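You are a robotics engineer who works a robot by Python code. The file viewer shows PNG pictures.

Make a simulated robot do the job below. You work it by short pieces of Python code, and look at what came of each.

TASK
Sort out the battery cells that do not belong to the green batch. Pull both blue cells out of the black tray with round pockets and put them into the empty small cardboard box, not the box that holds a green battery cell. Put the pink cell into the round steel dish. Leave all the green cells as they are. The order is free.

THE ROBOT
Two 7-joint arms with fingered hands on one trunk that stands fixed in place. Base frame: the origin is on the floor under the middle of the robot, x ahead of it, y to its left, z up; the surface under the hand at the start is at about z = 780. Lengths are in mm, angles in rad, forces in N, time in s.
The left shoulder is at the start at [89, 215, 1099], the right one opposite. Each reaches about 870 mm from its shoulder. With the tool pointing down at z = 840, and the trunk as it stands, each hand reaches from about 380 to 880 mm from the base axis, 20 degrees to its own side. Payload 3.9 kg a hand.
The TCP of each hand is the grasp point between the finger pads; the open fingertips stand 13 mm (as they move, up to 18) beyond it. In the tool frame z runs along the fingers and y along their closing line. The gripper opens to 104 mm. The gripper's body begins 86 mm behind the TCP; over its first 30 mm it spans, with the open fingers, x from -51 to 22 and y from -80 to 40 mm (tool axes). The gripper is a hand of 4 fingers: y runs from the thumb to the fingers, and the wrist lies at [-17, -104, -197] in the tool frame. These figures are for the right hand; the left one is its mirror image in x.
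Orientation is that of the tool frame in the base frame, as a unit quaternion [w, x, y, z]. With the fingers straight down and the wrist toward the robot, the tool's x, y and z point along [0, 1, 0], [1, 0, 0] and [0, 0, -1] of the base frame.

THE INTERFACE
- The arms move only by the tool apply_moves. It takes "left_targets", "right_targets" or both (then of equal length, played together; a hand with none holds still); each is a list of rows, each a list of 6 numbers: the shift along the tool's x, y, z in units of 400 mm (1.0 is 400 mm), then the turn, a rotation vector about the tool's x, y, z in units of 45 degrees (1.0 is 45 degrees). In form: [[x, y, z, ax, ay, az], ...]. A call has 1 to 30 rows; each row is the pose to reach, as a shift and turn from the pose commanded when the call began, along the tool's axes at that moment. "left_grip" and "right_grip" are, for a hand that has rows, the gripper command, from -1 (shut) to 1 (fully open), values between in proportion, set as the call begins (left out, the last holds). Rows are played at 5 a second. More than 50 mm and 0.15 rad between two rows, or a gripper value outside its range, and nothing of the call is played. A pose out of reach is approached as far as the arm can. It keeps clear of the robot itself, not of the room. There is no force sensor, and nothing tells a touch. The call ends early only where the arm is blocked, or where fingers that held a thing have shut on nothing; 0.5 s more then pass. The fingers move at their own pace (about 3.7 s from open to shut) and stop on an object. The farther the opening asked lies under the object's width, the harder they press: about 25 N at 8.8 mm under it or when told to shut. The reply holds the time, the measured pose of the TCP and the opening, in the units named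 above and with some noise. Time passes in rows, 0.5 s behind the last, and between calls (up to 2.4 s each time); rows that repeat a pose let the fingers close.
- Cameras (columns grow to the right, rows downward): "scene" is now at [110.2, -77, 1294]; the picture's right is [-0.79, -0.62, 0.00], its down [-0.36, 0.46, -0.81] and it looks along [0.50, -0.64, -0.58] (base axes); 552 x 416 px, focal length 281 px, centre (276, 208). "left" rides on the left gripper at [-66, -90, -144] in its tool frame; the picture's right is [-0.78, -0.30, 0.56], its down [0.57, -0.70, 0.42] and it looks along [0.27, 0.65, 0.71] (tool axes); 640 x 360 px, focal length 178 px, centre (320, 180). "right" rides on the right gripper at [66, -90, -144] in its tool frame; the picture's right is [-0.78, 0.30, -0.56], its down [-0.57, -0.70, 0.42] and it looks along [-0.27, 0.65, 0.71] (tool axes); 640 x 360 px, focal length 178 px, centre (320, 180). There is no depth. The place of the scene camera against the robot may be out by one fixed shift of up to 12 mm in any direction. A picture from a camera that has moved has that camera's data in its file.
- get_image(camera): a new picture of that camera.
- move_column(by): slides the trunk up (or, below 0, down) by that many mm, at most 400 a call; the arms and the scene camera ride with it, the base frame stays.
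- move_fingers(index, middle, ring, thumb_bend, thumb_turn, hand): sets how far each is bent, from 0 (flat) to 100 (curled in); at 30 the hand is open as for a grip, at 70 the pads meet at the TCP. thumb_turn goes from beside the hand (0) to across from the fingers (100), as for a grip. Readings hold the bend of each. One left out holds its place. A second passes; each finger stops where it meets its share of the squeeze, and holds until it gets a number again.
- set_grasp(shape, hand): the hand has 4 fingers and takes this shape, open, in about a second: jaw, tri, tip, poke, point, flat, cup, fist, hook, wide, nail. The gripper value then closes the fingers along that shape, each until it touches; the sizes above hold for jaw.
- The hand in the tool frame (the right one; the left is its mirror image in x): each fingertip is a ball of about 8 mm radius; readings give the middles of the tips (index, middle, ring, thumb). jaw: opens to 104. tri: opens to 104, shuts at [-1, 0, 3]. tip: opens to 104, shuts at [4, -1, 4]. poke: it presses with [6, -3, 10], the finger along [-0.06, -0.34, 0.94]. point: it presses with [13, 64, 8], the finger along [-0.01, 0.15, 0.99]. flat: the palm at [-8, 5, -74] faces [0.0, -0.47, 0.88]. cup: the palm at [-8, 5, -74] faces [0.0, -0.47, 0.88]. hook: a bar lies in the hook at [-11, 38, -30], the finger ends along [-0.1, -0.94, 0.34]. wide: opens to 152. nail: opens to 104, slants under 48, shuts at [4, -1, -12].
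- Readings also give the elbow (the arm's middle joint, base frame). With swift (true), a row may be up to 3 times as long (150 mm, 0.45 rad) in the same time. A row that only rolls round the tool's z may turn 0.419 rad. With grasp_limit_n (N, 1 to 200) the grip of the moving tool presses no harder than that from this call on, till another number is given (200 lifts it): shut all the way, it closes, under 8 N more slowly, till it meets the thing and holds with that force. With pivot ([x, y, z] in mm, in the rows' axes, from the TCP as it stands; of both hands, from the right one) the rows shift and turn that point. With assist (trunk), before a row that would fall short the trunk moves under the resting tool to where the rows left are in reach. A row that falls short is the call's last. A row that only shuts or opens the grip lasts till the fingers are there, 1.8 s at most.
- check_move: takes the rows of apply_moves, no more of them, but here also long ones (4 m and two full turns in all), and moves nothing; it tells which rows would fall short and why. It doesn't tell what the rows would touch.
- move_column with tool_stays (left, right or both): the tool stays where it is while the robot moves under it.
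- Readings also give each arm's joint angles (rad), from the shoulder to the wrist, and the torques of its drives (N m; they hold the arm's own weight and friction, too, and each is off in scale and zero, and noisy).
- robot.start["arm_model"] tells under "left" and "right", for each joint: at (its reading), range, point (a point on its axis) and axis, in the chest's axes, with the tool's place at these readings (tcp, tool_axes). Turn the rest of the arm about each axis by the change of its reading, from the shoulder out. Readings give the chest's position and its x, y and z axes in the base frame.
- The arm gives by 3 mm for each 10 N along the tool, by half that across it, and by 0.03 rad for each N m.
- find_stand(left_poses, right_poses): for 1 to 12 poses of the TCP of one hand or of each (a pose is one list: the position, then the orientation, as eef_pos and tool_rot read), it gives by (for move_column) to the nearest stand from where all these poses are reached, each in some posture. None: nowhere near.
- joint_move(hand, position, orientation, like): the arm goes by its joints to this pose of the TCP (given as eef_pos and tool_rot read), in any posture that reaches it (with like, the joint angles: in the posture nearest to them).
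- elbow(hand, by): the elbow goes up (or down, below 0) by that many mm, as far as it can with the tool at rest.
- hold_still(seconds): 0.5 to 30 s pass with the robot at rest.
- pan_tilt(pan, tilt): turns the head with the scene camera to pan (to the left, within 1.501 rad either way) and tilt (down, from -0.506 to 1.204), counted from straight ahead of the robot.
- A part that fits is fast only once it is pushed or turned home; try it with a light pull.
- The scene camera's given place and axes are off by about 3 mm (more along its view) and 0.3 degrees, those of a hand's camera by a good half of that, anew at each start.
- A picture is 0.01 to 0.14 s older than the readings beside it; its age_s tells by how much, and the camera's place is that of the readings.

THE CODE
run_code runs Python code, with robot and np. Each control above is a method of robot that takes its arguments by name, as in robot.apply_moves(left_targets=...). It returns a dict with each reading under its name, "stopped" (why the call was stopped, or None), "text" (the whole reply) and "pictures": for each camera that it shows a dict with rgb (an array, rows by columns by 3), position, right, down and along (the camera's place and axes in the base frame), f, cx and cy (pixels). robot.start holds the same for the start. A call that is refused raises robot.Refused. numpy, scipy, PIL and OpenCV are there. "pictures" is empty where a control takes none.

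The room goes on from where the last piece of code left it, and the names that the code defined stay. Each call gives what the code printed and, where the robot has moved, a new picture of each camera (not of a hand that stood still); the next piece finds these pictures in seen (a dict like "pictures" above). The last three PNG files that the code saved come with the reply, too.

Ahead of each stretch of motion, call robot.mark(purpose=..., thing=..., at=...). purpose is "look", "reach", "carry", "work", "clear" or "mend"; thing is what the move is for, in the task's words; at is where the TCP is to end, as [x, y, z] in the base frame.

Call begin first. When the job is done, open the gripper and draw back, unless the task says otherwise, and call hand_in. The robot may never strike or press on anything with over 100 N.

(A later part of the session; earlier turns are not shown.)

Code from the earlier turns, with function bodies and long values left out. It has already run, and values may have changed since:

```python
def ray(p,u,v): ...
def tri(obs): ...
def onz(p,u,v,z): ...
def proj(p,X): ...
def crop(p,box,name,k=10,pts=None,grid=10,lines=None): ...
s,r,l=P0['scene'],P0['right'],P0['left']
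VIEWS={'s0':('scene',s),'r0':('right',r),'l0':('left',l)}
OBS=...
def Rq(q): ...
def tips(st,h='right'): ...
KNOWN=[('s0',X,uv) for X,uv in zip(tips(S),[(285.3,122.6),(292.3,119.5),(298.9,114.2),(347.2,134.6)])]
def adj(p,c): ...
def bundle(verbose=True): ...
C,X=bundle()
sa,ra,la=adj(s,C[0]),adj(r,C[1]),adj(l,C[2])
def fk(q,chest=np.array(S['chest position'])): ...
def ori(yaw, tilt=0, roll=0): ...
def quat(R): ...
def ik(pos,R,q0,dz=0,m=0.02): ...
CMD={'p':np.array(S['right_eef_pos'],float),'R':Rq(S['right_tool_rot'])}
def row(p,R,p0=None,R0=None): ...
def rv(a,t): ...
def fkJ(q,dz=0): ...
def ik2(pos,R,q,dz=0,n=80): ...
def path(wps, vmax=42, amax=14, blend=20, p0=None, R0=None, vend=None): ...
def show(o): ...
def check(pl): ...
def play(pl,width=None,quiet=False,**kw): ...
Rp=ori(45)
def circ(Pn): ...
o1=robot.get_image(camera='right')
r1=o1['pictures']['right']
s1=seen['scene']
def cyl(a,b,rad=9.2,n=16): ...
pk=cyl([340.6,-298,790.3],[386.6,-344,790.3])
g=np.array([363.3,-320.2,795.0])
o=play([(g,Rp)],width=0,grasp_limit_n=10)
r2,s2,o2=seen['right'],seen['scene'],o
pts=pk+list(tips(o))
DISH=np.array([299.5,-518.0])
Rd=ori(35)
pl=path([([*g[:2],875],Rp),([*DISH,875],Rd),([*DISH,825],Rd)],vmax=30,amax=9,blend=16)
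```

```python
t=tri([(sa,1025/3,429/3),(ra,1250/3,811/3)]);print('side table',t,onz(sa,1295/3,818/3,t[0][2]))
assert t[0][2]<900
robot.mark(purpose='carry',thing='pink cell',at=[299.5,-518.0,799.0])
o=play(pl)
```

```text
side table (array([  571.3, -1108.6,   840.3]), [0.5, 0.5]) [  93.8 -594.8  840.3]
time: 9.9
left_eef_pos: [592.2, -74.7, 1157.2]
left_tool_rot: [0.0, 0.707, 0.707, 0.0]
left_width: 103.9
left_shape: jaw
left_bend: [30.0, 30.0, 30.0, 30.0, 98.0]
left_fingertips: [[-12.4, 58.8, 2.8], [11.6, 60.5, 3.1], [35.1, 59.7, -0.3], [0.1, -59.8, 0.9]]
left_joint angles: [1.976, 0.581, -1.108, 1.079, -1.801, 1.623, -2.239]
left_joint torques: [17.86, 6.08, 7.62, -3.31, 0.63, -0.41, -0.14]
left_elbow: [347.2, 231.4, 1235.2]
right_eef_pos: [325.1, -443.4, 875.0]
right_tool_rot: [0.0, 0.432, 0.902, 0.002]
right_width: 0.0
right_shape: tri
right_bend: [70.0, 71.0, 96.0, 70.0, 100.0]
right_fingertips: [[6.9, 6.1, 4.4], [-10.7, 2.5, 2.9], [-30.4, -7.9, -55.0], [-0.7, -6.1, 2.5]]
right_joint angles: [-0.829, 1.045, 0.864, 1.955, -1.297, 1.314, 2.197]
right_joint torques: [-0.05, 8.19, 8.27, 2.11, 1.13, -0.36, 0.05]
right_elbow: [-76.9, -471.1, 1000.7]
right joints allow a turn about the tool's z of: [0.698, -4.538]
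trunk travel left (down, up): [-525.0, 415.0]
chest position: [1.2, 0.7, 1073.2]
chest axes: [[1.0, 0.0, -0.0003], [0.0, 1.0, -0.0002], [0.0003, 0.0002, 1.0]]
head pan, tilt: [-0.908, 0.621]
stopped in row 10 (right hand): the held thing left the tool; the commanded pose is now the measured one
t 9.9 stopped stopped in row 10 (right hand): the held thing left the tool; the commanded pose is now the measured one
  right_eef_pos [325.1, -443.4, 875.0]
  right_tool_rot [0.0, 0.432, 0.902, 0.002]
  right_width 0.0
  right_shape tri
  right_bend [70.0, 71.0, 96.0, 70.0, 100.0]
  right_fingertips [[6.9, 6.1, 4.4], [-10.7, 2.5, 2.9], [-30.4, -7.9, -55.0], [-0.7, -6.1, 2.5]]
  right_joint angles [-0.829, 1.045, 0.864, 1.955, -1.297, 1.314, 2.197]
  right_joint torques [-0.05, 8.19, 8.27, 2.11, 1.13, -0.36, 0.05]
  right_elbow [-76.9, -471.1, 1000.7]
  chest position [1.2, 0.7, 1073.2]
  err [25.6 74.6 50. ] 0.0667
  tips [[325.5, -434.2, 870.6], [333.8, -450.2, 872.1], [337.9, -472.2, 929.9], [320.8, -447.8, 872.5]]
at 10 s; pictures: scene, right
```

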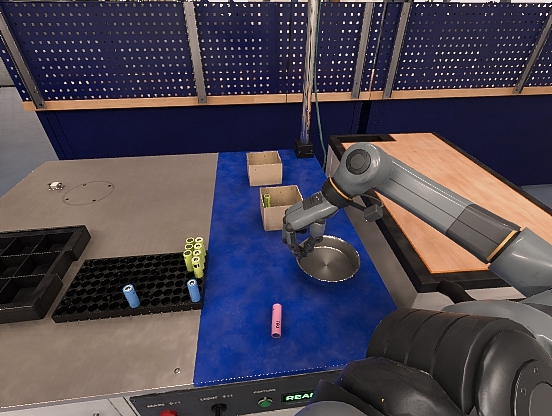

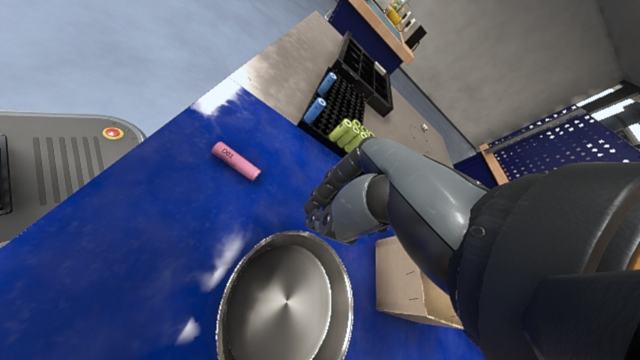

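```python
CMD['p'],CMD['R']=np.array(o['right_eef_pos'],float),Rq(o['right_tool_rot'])
o3=o;s3a,r3a=seen['scene'],seen['right']
s3=robot.get_image(camera='scene')['pictures']['scene'];r3=robot.get_image(camera='right')['pictures']['right']
def pinkc(p):
    a=p['rgb'].astype(int);m=(a[...,0]>140)&(a[...,0]-a[...,1]>45)&(a[...,2]-a[...,1]>8)
    import scipy.ndimage as ni
    L,n=ni.label(m);k=np.argmax(np.bincount(L.ravel())[1:])+1;yy,xx=np.nonzero(L==k);return xx.mean()+.5,yy.mean()+.5,len(xx)
print(pinkc(s3a),pinkc(s3),pinkc(r3a),pinkc(r3))
crop(s3,(245,290,310,350),'a.png',14)
crop(r3,(200,130,275,195),'b.png',14)
crop(adj(r3,C[1]),(240,55,385,165),'c.png',10,pts=[X[k] for k in ('A','B','g1','g2','g3','screw')])
```

```text
(np.float64(276.6410788381743), np.float64(319.12240663900417), 241) (np.float64(276.62396694214874), np.float64(319.10330578512395), 242) (np.float64(237.3667883211679), np.float64(160.53284671532847), 548) (np.float64(237.53564727954972), np.float64(160.5562851782364), 533)
at 10 s; pictures: a.png, b.png, c.png
```

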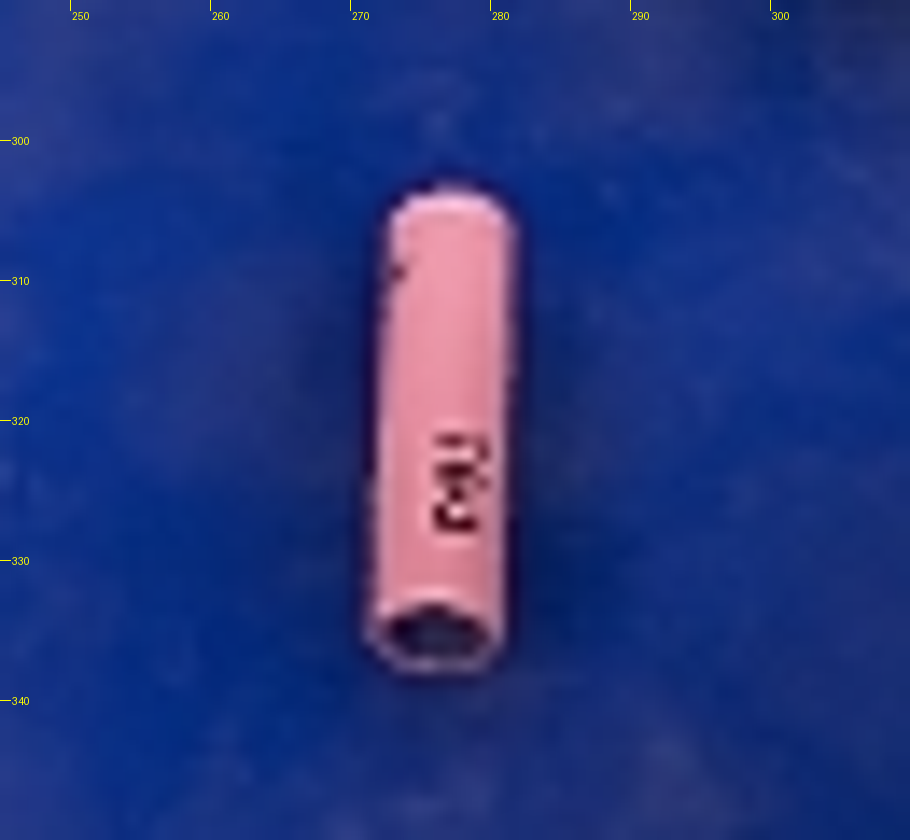

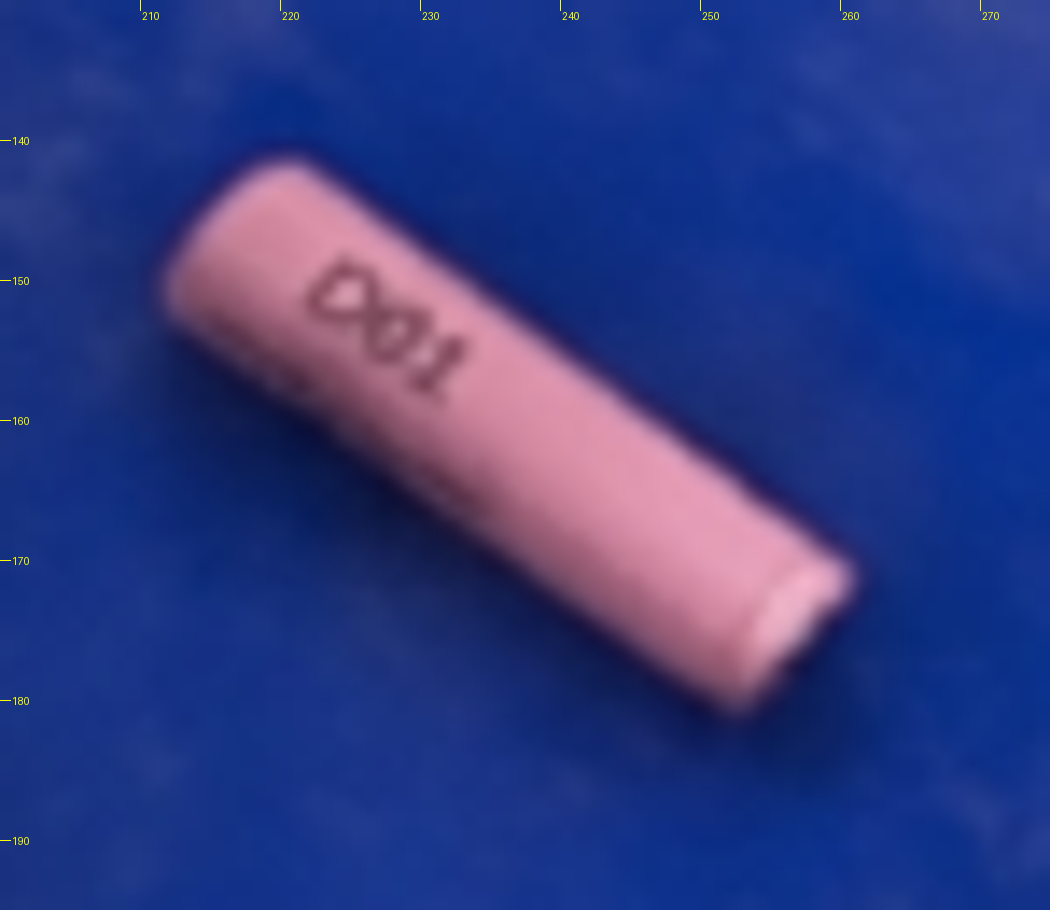

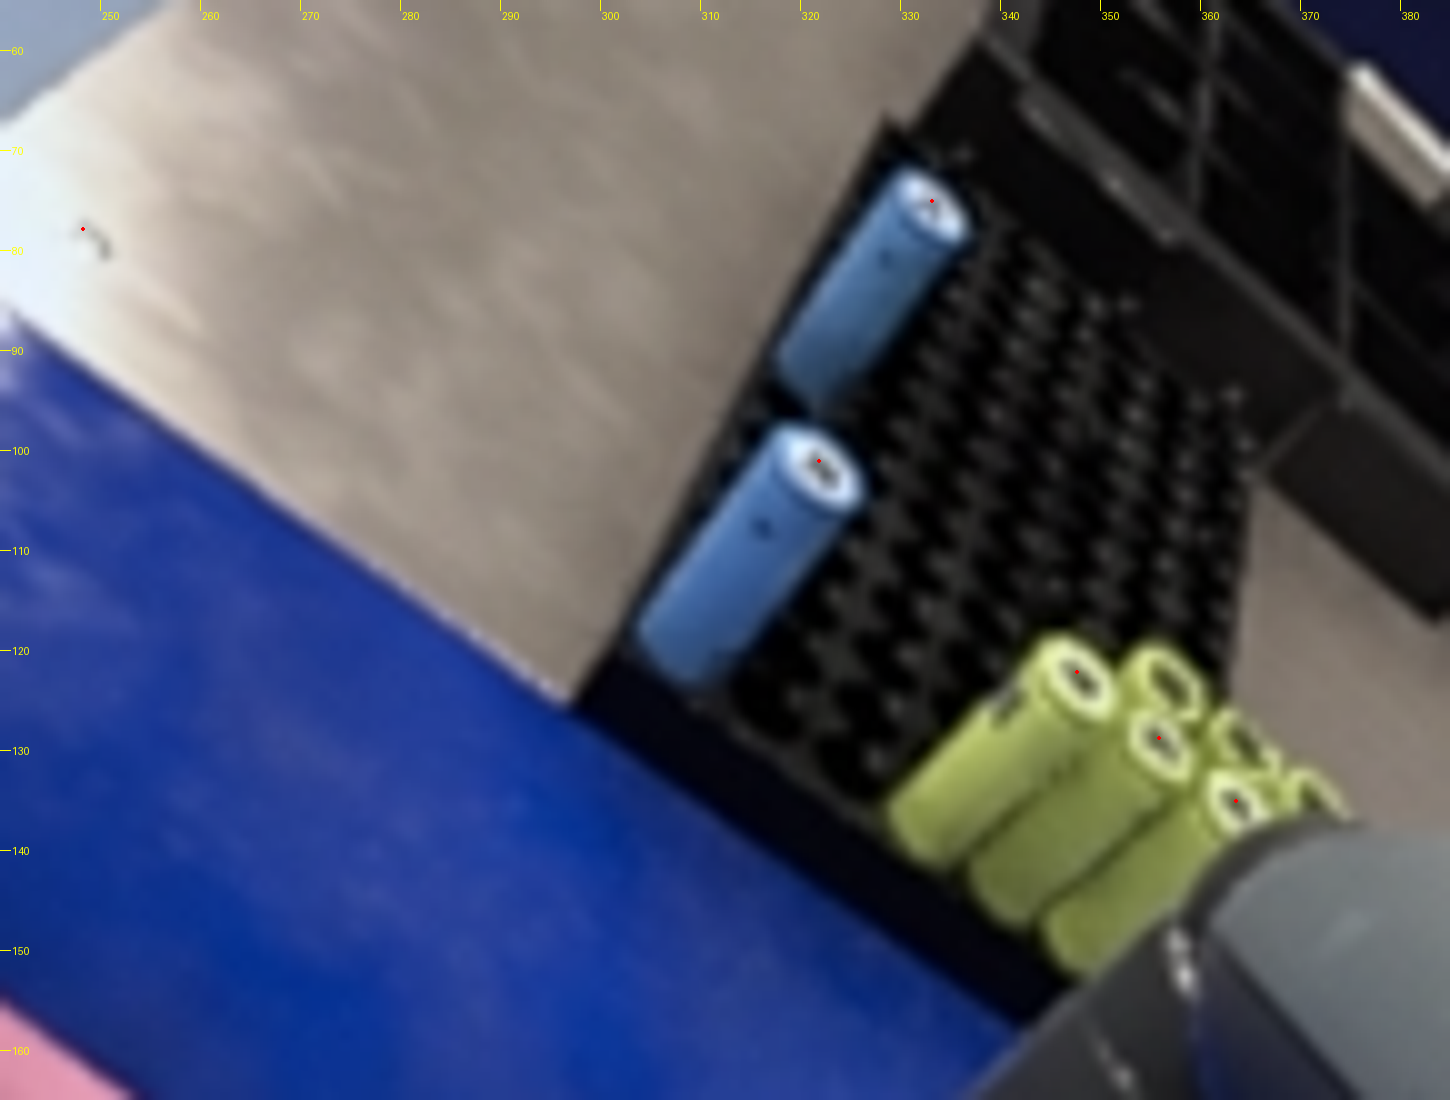

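```python
VIEWS.update({'r1':('right',r1),'r2':('right',r2),'r3':('right',r3),'s1':('scene',s1),'s3':('scene',s3)})
OBS['A'].update({'r3':(333.1,75.4),'r1':(364.9,118.4)})
OBS['B']['r3']=(322.0,101.7);OBS['g1']['r3']=(347.9,122.9);OBS['g2']['r3']=(356.0,129.4);OBS['g3']['r3']=(363.6,135.5);OBS['g5']['r3']=(357.0,123.4)
OBS['screw']['r1']=(265.5,122.4)
OBS['p0']={'s0':(252.2,320.8),'r0':(148.2,214.3),'r1':(266.0,214.2),'s1':(251.9,321.4)}
OBS['pn']={'s3':(276.1,335.0),'r3':(217.3,147.3)}
KNOWN+=[('r1',tips(o1 if 'right_eef_pos' in o1 else {'right_eef_pos':[363.5,-322.4,850.5],'right_tool_rot':[-0.001,0.385,0.923,0.0],'right_fingertips':[[9.4,28.7,3.8],[-11.1,29.5,4.1],[-30.4,-7.0,-54.0],[0.2,-30.5,2.4]]})[i],uv) for i,uv in ((0,(315.7,190.5)),(1,(329.6,200.6)))]
KNOWN+=[('s1',np.array(a),uv) for a,uv in (([377.3,-295.5,846.7],(235.4,294.3)),([392.3,-309.5,846.4],(235.4,285.6)),([341.7,-343.7,848.1],(264.9,287.7)))]
C,X=bundle()
sa,ra=adj(s,C[0]),adj(r,C[1]);s3b,r3b=adj(s3,C[0]),adj(r3,C[1])
z=X['pn'][2]
print(onz(s3b,277.3,306,z),onz(r3b,256.6,175.8,z))
crop(r3b,(205,220,365,360),'a.png',8,pts=[[299.5,-518,z] for z in (780,785,790)])
```

```text
[[  2.548    1.6256 -10.7383   0.001   -0.0019  -0.0037]
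 [  0.3144   2.1261  -1.1057   0.0016   0.0023  -0.0008]
 [  0.2139   0.9914   0.4111  -0.0028   0.0002   0.0017]] rms 0.426626105647698
A [ 551.6 -172.   849.7]
B [ 463.9 -258.7  849.7]
g1 [ 508.4 -304.2  849.7]
g2 [ 523.6 -319.7  849.7]
g3 [ 538.7 -334.9  849.7]
g4 [ 553.7 -350.1  849.8]
g5 [ 538.6 -305.2  849.8]
g6 [ 553.6 -320.4  849.7]
g7 [ 568.8 -335.9  849.7]
n_tnl [ 506.6 -534.1  862.5]
n_tfl [ 580.6 -602.   862.3]
n_tnr [ 429.  -610.9  865.9]
n_bnl [ 505.1 -532.5  780.2]
n_bnr [ 430.4 -615.1  779.7]
gbox [ 548.9 -596.5  851.1]
f_bnl [ 704.5 -689.3  780. ]
f_tnl [ 704.2 -688.3  864.1]
screw [ 383.2 -149.   780.6]
c1 [1100.2 -382.2  779.5]
c2 [1122.6 -251.4  779.9]
c3 [1046.7 -304.4  779.5]
p0 [ 339.9 -297.4  790.3]
pn [ 285.1 -304.5  788.2]
[ 322.5 -356.5  788.2] [ 322.5 -355.7  788.2]
at 10 s; pictures: a.png
```

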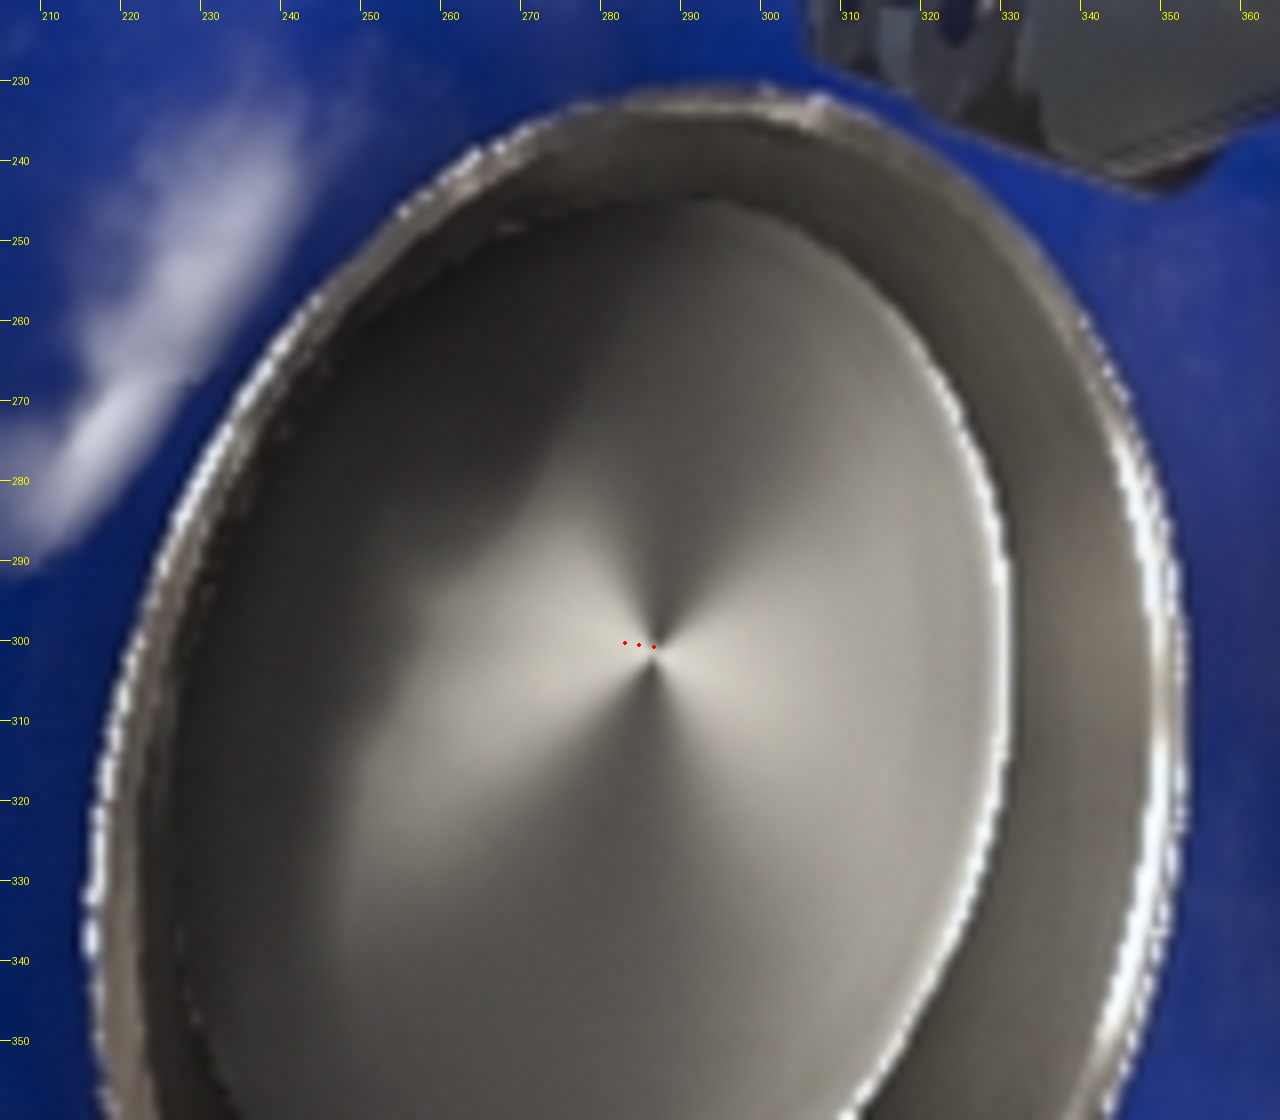

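```python
print('dish centre',tri([(sa,326.1,265.1),(r3b,287.0,301.6)]))
Rp=ori(36,3)
g=np.array([304.0,-329.7,791.0])
pl=path([([*g[:2],860],Rp),(g,Rp)],vmax=26,amax=10,blend=14,vend=6)
c=check(pl)
if 'every row' in c['text']:
    robot.mark(purpose='mend',thing='pink cell',at=g.tolist())
    o=play(pl,width=34)
    pk=cyl([285.1,-304.5,789.2],[322.8,-356.5,789.2])
    crop(adj(robot.get_image(camera='right')['pictures']['right'],C[1]),(265,130,400,270),'a.png',8,pts=pk+list(tips(o)))
    crop(adj(robot.get_image(camera='scene')['pictures']['scene'],C[0]),(230,250,340,350),'b.png',10,pts=pk+list(tips(o)))
```

```text
dish centre (array([ 299.3, -518.7,  790.6]), [0.1, 0.1])
11 rows: every row is in reach
right fingertips at the last pose, as now bent (base frame): [[304.0, -321.0, 787.0], [312.0, -338.0, 788.0], [313.0, -360.0, 847.0], [299.0, -333.0, 789.0]]
t 12.6 stopped None
  right_eef_pos [303.7, -330.8, 793.9]
  right_tool_rot [0.013, 0.453, 0.891, 0.021]
  right_width 33.7
  right_shape tri
  right_bend [57.0, 57.0, 95.0, 57.0, 100.0]
  right_fingertips [[9.0, 24.9, 4.2], [-11.3, 24.8, 3.3], [-30.0, -7.3, -53.3], [0.3, -25.8, 2.7]]
  right_joint angles [-0.888, 0.806, 0.614, 2.288, -1.599, 1.08, 2.344]
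  right_joint torques [-1.73, 5.57, 4.6, 3.05, 0.46, -0.1, 0.02]
  right_elbow [-119.5, -419.1, 957.6]
  chest position [-0.8, -0.4, 1073.0]
  err [-0.3 -1.1  2.9] 0.0054
  tips [[318.7, -308.8, 790.9], [330.5, -325.2, 791.9], [313.2, -360.7, 846.9], [282.8, -345.7, 789.9]]
at 13 s; pictures: scene, right, a.png, b.png
```

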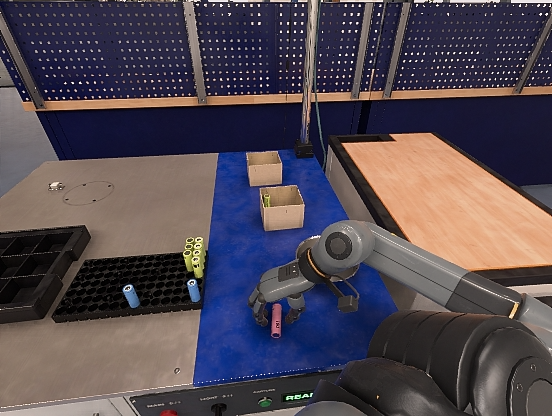

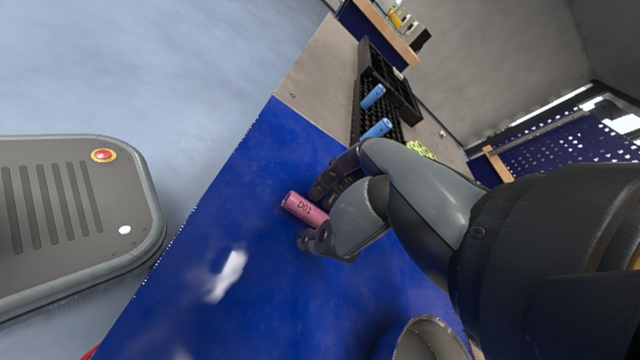

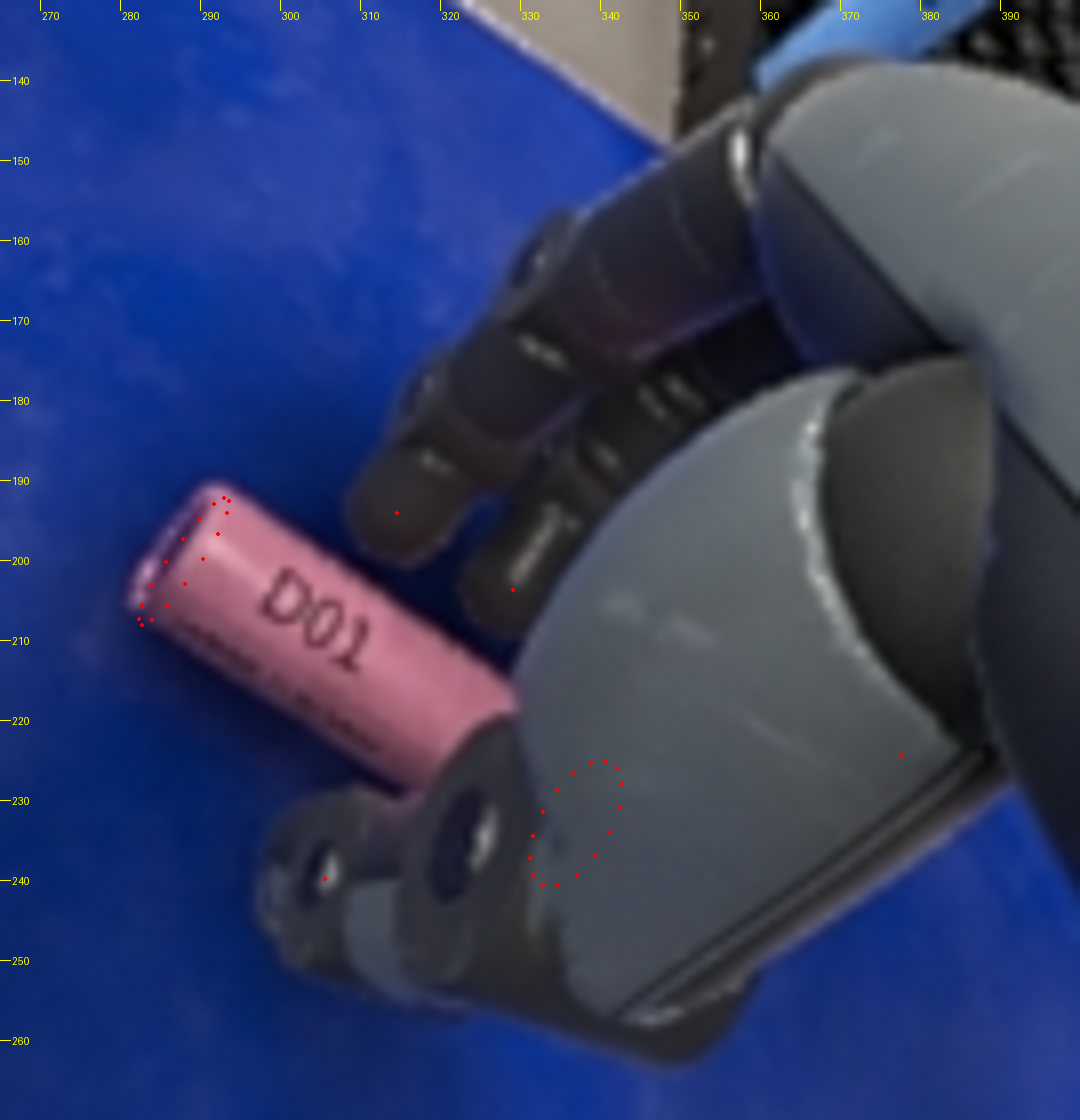

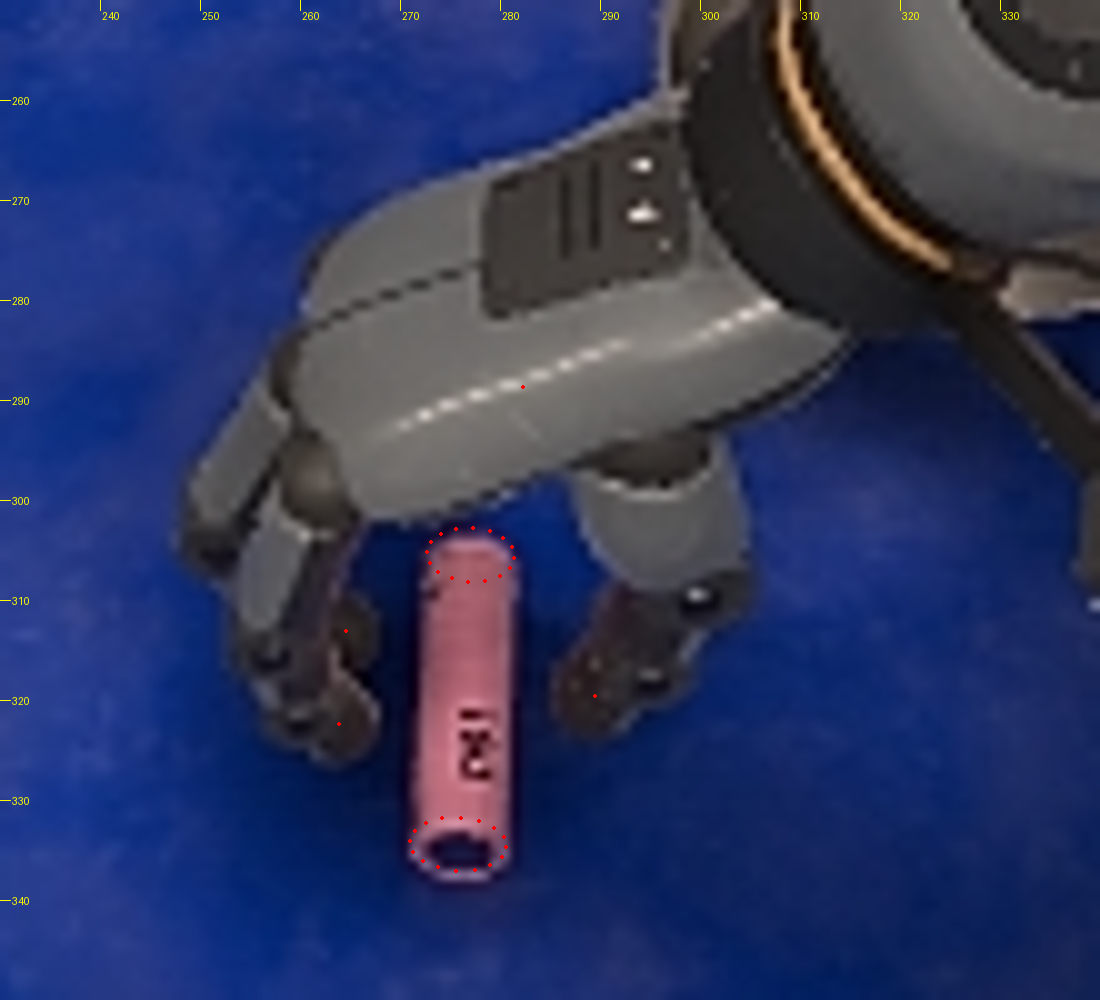

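```python
g2=np.array([304.4,-329.2,792.0])
o=play([(g2,Rp)],width=0,grasp_limit_n=5)
rr4=robot.get_image(camera='right')['pictures']['right'];ss4=robot.get_image(camera='scene')['pictures']['scene']
crop(adj(rr4,C[1]),(265,130,400,270),'a.png',8,pts=pk+list(tips(o)))
crop(adj(ss4,C[0]),(230,250,340,350),'b.png',10,pts=pk+list(tips(o)))
```

```text
t 13.2 stopped None
  right_eef_pos [304.1, -330.5, 793.9]
  right_tool_rot [0.012, 0.453, 0.891, 0.019]
  right_width 24.2
  right_shape tri
  right_bend [62.0, 62.0, 95.0, 59.0, 100.0]
  right_fingertips [[8.9, 16.9, 3.8], [-10.7, 19.5, 4.5], [-30.0, -7.3, -53.3], [0.5, -22.9, 3.0]]
  right_joint angles [-0.887, 0.81, 0.614, 2.29, -1.602, 1.082, 2.351]
  right_joint torques [-1.65, 4.84, 5.1, 3.57, 0.84, -0.57, -0.08]
  right_elbow [-120.4, -421.2, 959.2]
  chest position [-0.6, -0.8, 1072.8]
  err [-0.3 -1.3  1.9] 0.0088
  tips [[312.6, -313.3, 790.8], [326.3, -327.6, 790.3], [313.8, -360.3, 846.9], [285.4, -343.5, 789.9]]
at 13 s; pictures: scene, right, a.png, b.png
```

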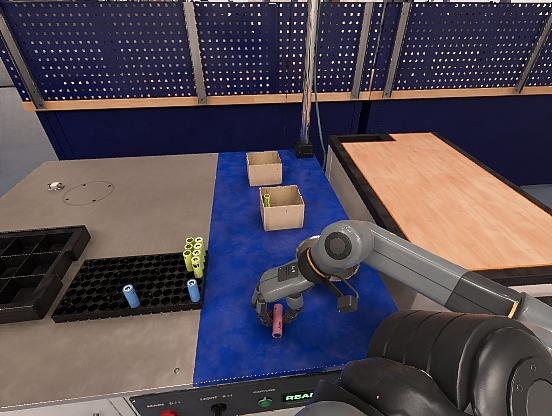

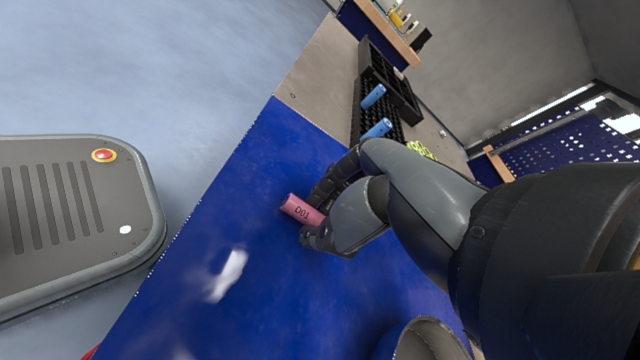

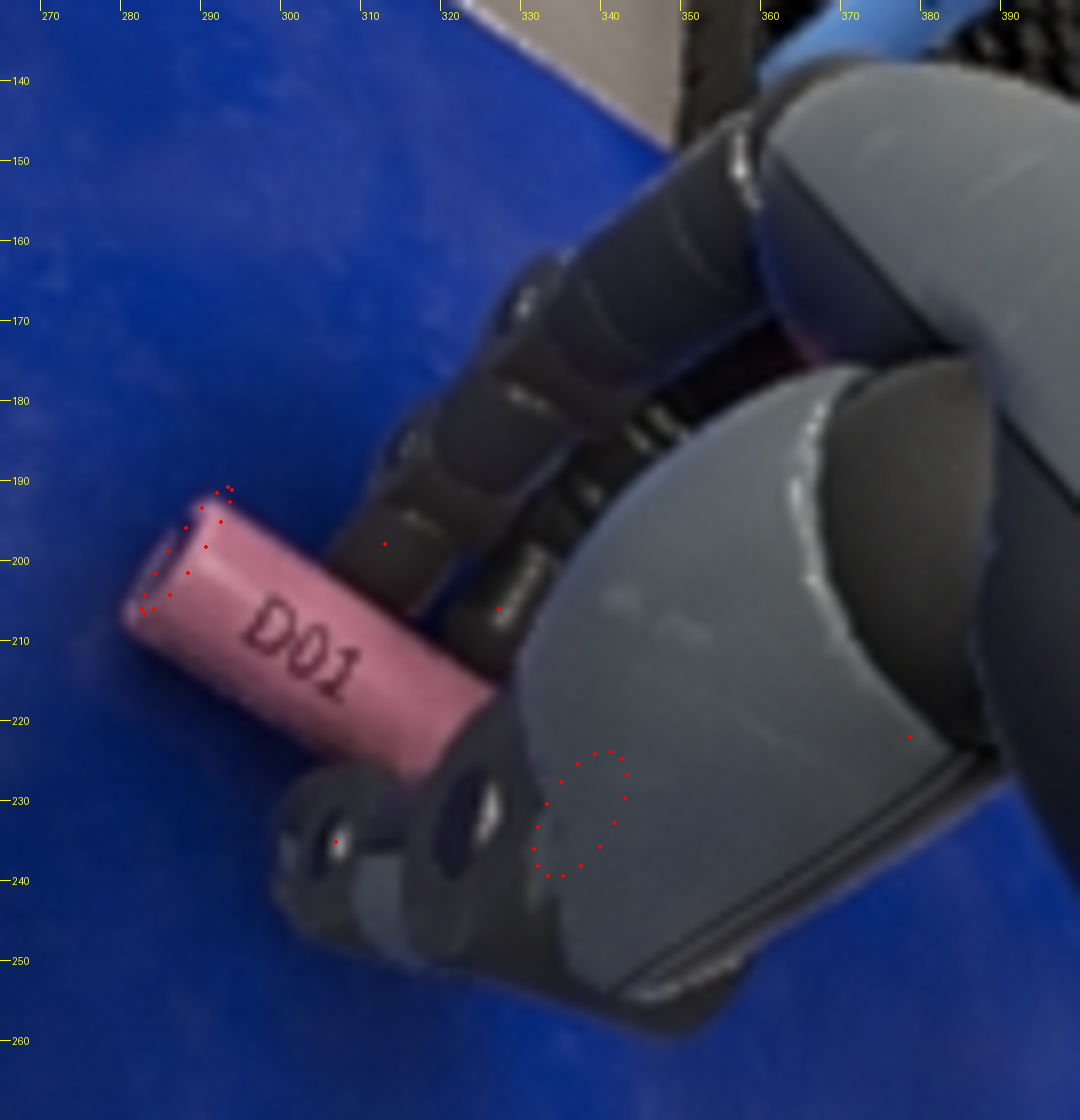

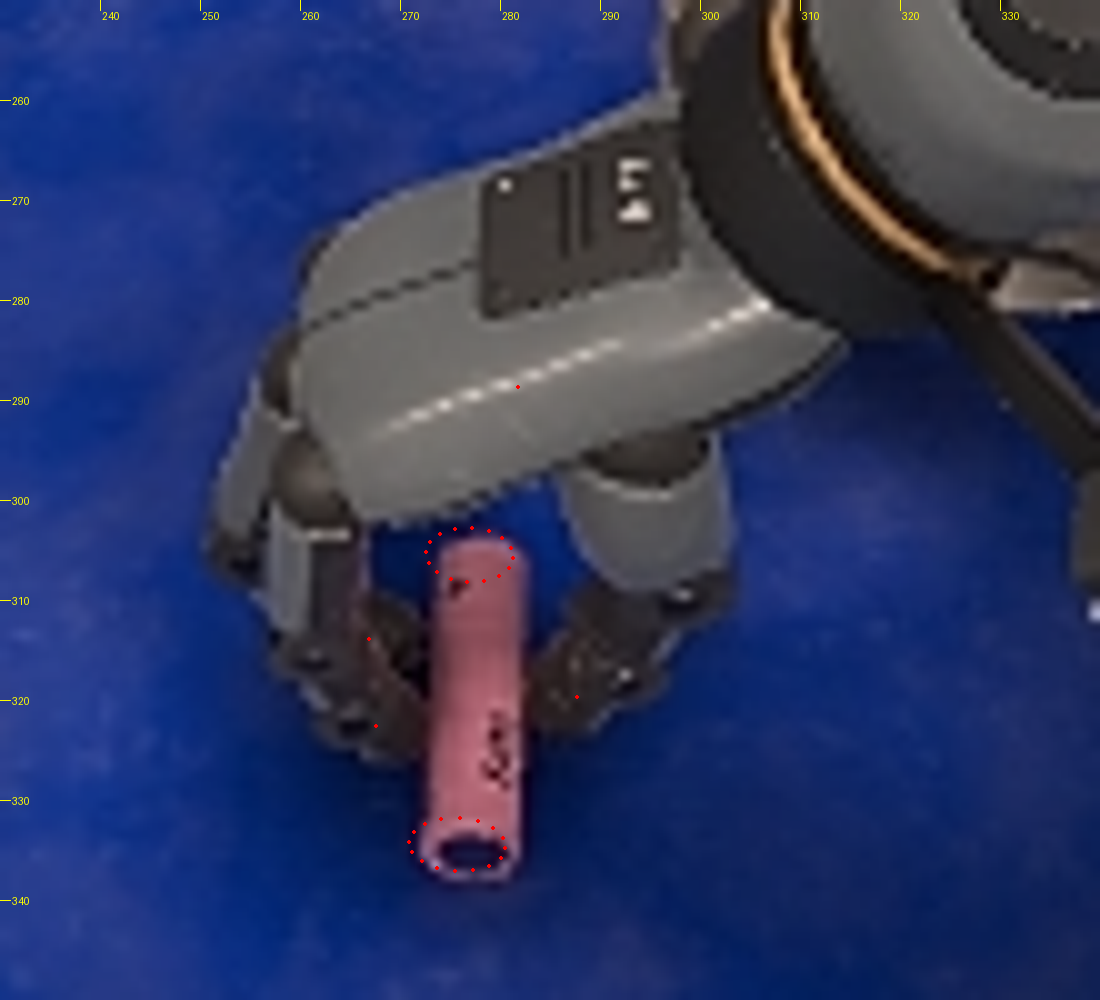

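```python
o=robot.hold_still(seconds=0.6);show(o)
rr4=robot.get_image(camera='right')['pictures']['right'];ss4=robot.get_image(camera='scene')['pictures']['scene']
crop(adj(rr4,C[1]),(265,130,400,270),'a.png',8,pts=pk+list(tips(o)))
crop(adj(ss4,C[0]),(230,250,340,350),'b.png',10,pts=pk+list(tips(o)))
```

```text
t 14.0 stopped None
  right_eef_pos [303.1, -329.0, 794.0]
  right_tool_rot [0.013, 0.453, 0.891, 0.019]
  right_width 11.1
  right_shape tri
  right_bend [67.0, 67.0, 96.0, 62.0, 100.0]
  right_fingertips [[7.7, 9.8, 4.7], [-10.5, 11.1, 3.6], [-30.1, -7.3, -55.6], [0.1, -20.0, 3.2]]
  right_joint angles [-0.885, 0.81, 0.614, 2.29, -1.602, 1.08, 2.351]
  right_joint torques [-2.03, 4.92, 5.04, 3.04, 0.68, -0.51, -0.09]
  right_elbow [-120.1, -420.2, 958.4]
  chest position [-0.6, -0.7, 1072.9]
  err [-1.3  0.2  2. ] 0.0091
  tips [[306.7, -316.9, 789.7], [318.4, -330.9, 791.0], [312.7, -358.8, 849.4], [287.0, -340.6, 789.9]]
at 14 s; pictures: scene, right, a.png, b.png
```

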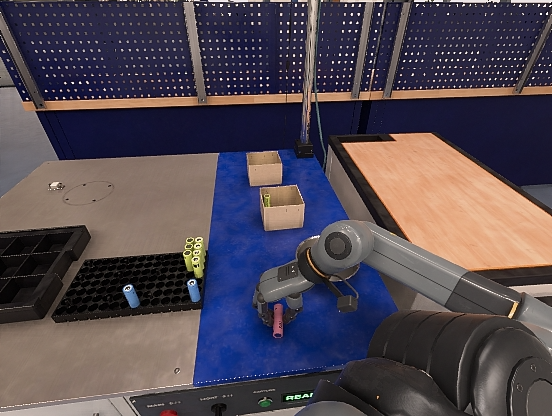

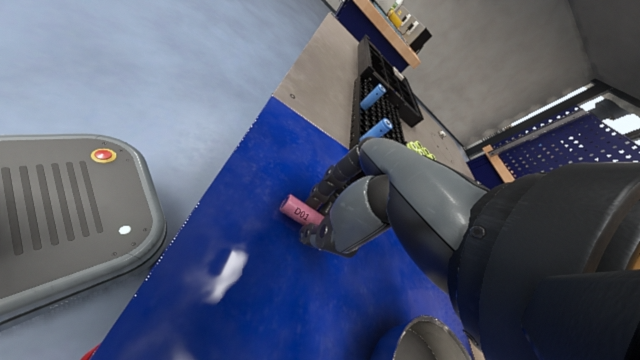

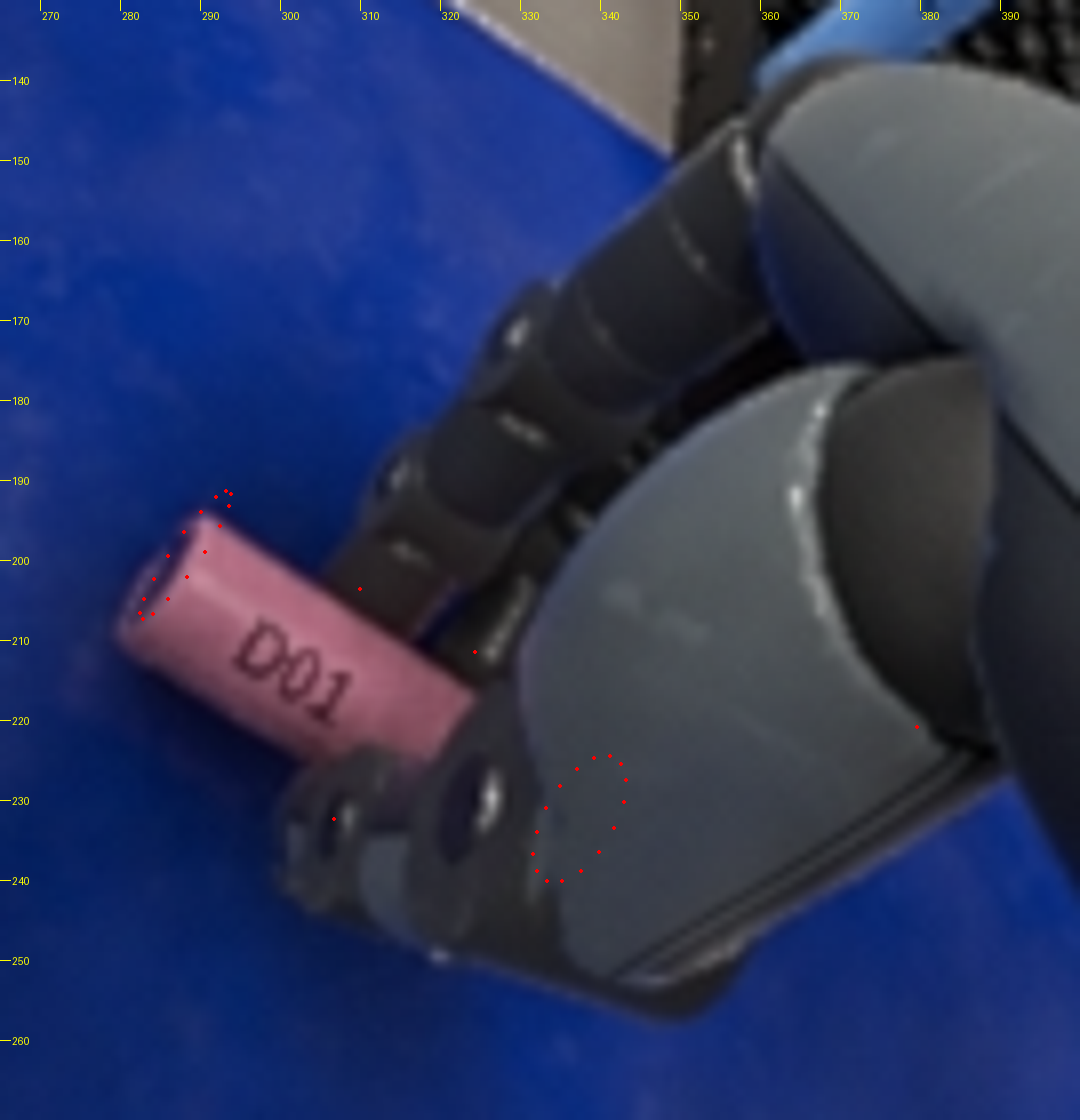

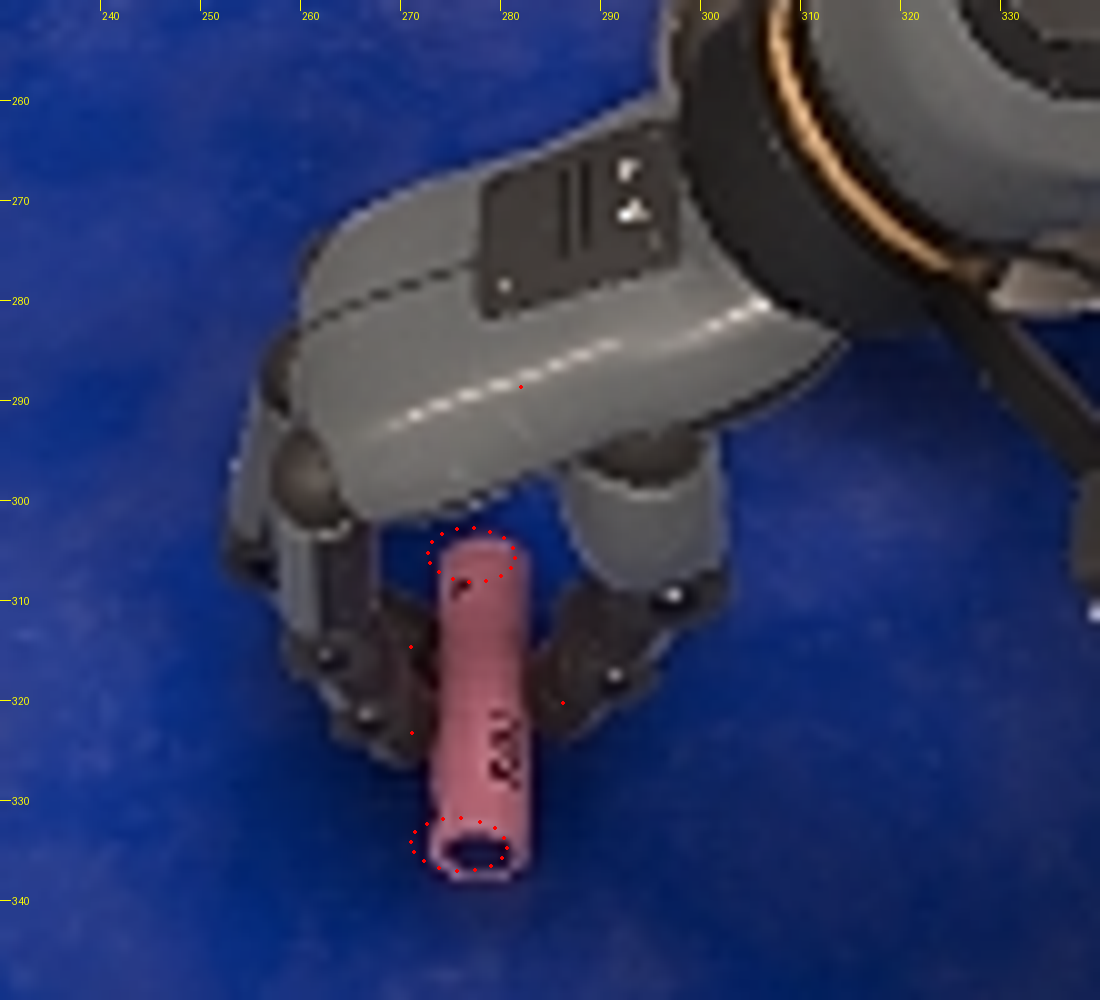

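```python
robot.mark(purpose='carry',thing='pink cell',at=[299.3,-518.7,804.0])
print(pinkc(rr4))
o=play([([*g2[:2],z],Rp) for z in (796,803,810,815)])
rr5=robot.get_image(camera='right')['pictures']['right'];ss5=robot.get_image(camera='scene')['pictures']['scene']
print(pinkc(rr5))
crop(adj(rr5,C[1]),(265,130,400,270),'a.png',8,pts=list(tips(o)))
crop(adj(ss5,C[0]),(230,250,340,350),'b.png',10,pts=pk+list(tips(o)))
```

```text
(np.float64(300.76223776223776), np.float64(207.71678321678323), 286)
t 15.2 stopped None
  right_eef_pos [304.9, -329.4, 817.1]
  right_tool_rot [0.014, 0.453, 0.891, 0.02]
  right_width 11.3
  right_shape tri
  right_bend [67.0, 68.0, 100.0, 62.0, 100.0]
  right_fingertips [[7.7, 9.8, 4.7], [-11.5, 10.4, 3.2], [-30.4, -6.0, -61.6], [-1.5, -20.2, 3.3]]
  right_joint angles [-0.887, 0.824, 0.677, 2.313, -1.564, 1.119, 2.384]
  right_joint torques [-0.48, 5.9, 6.32, 3.67, 1.25, -0.51, 0.03]
  right_elbow [-118.1, -425.0, 963.9]
  chest position [1.4, -1.1, 1072.0]
  err [ 0.5 -0.2  2.1] 0.0081
  tips [[308.5, -317.3, 812.8], [320.2, -332.5, 814.5], [315.3, -358.9, 878.5], [289.6, -342.4, 812.8]]
(np.float64(302.09223300970876), np.float64(211.0009708737864), 515)
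at 15 s; pictures: scene, right, a.png, b.png
```

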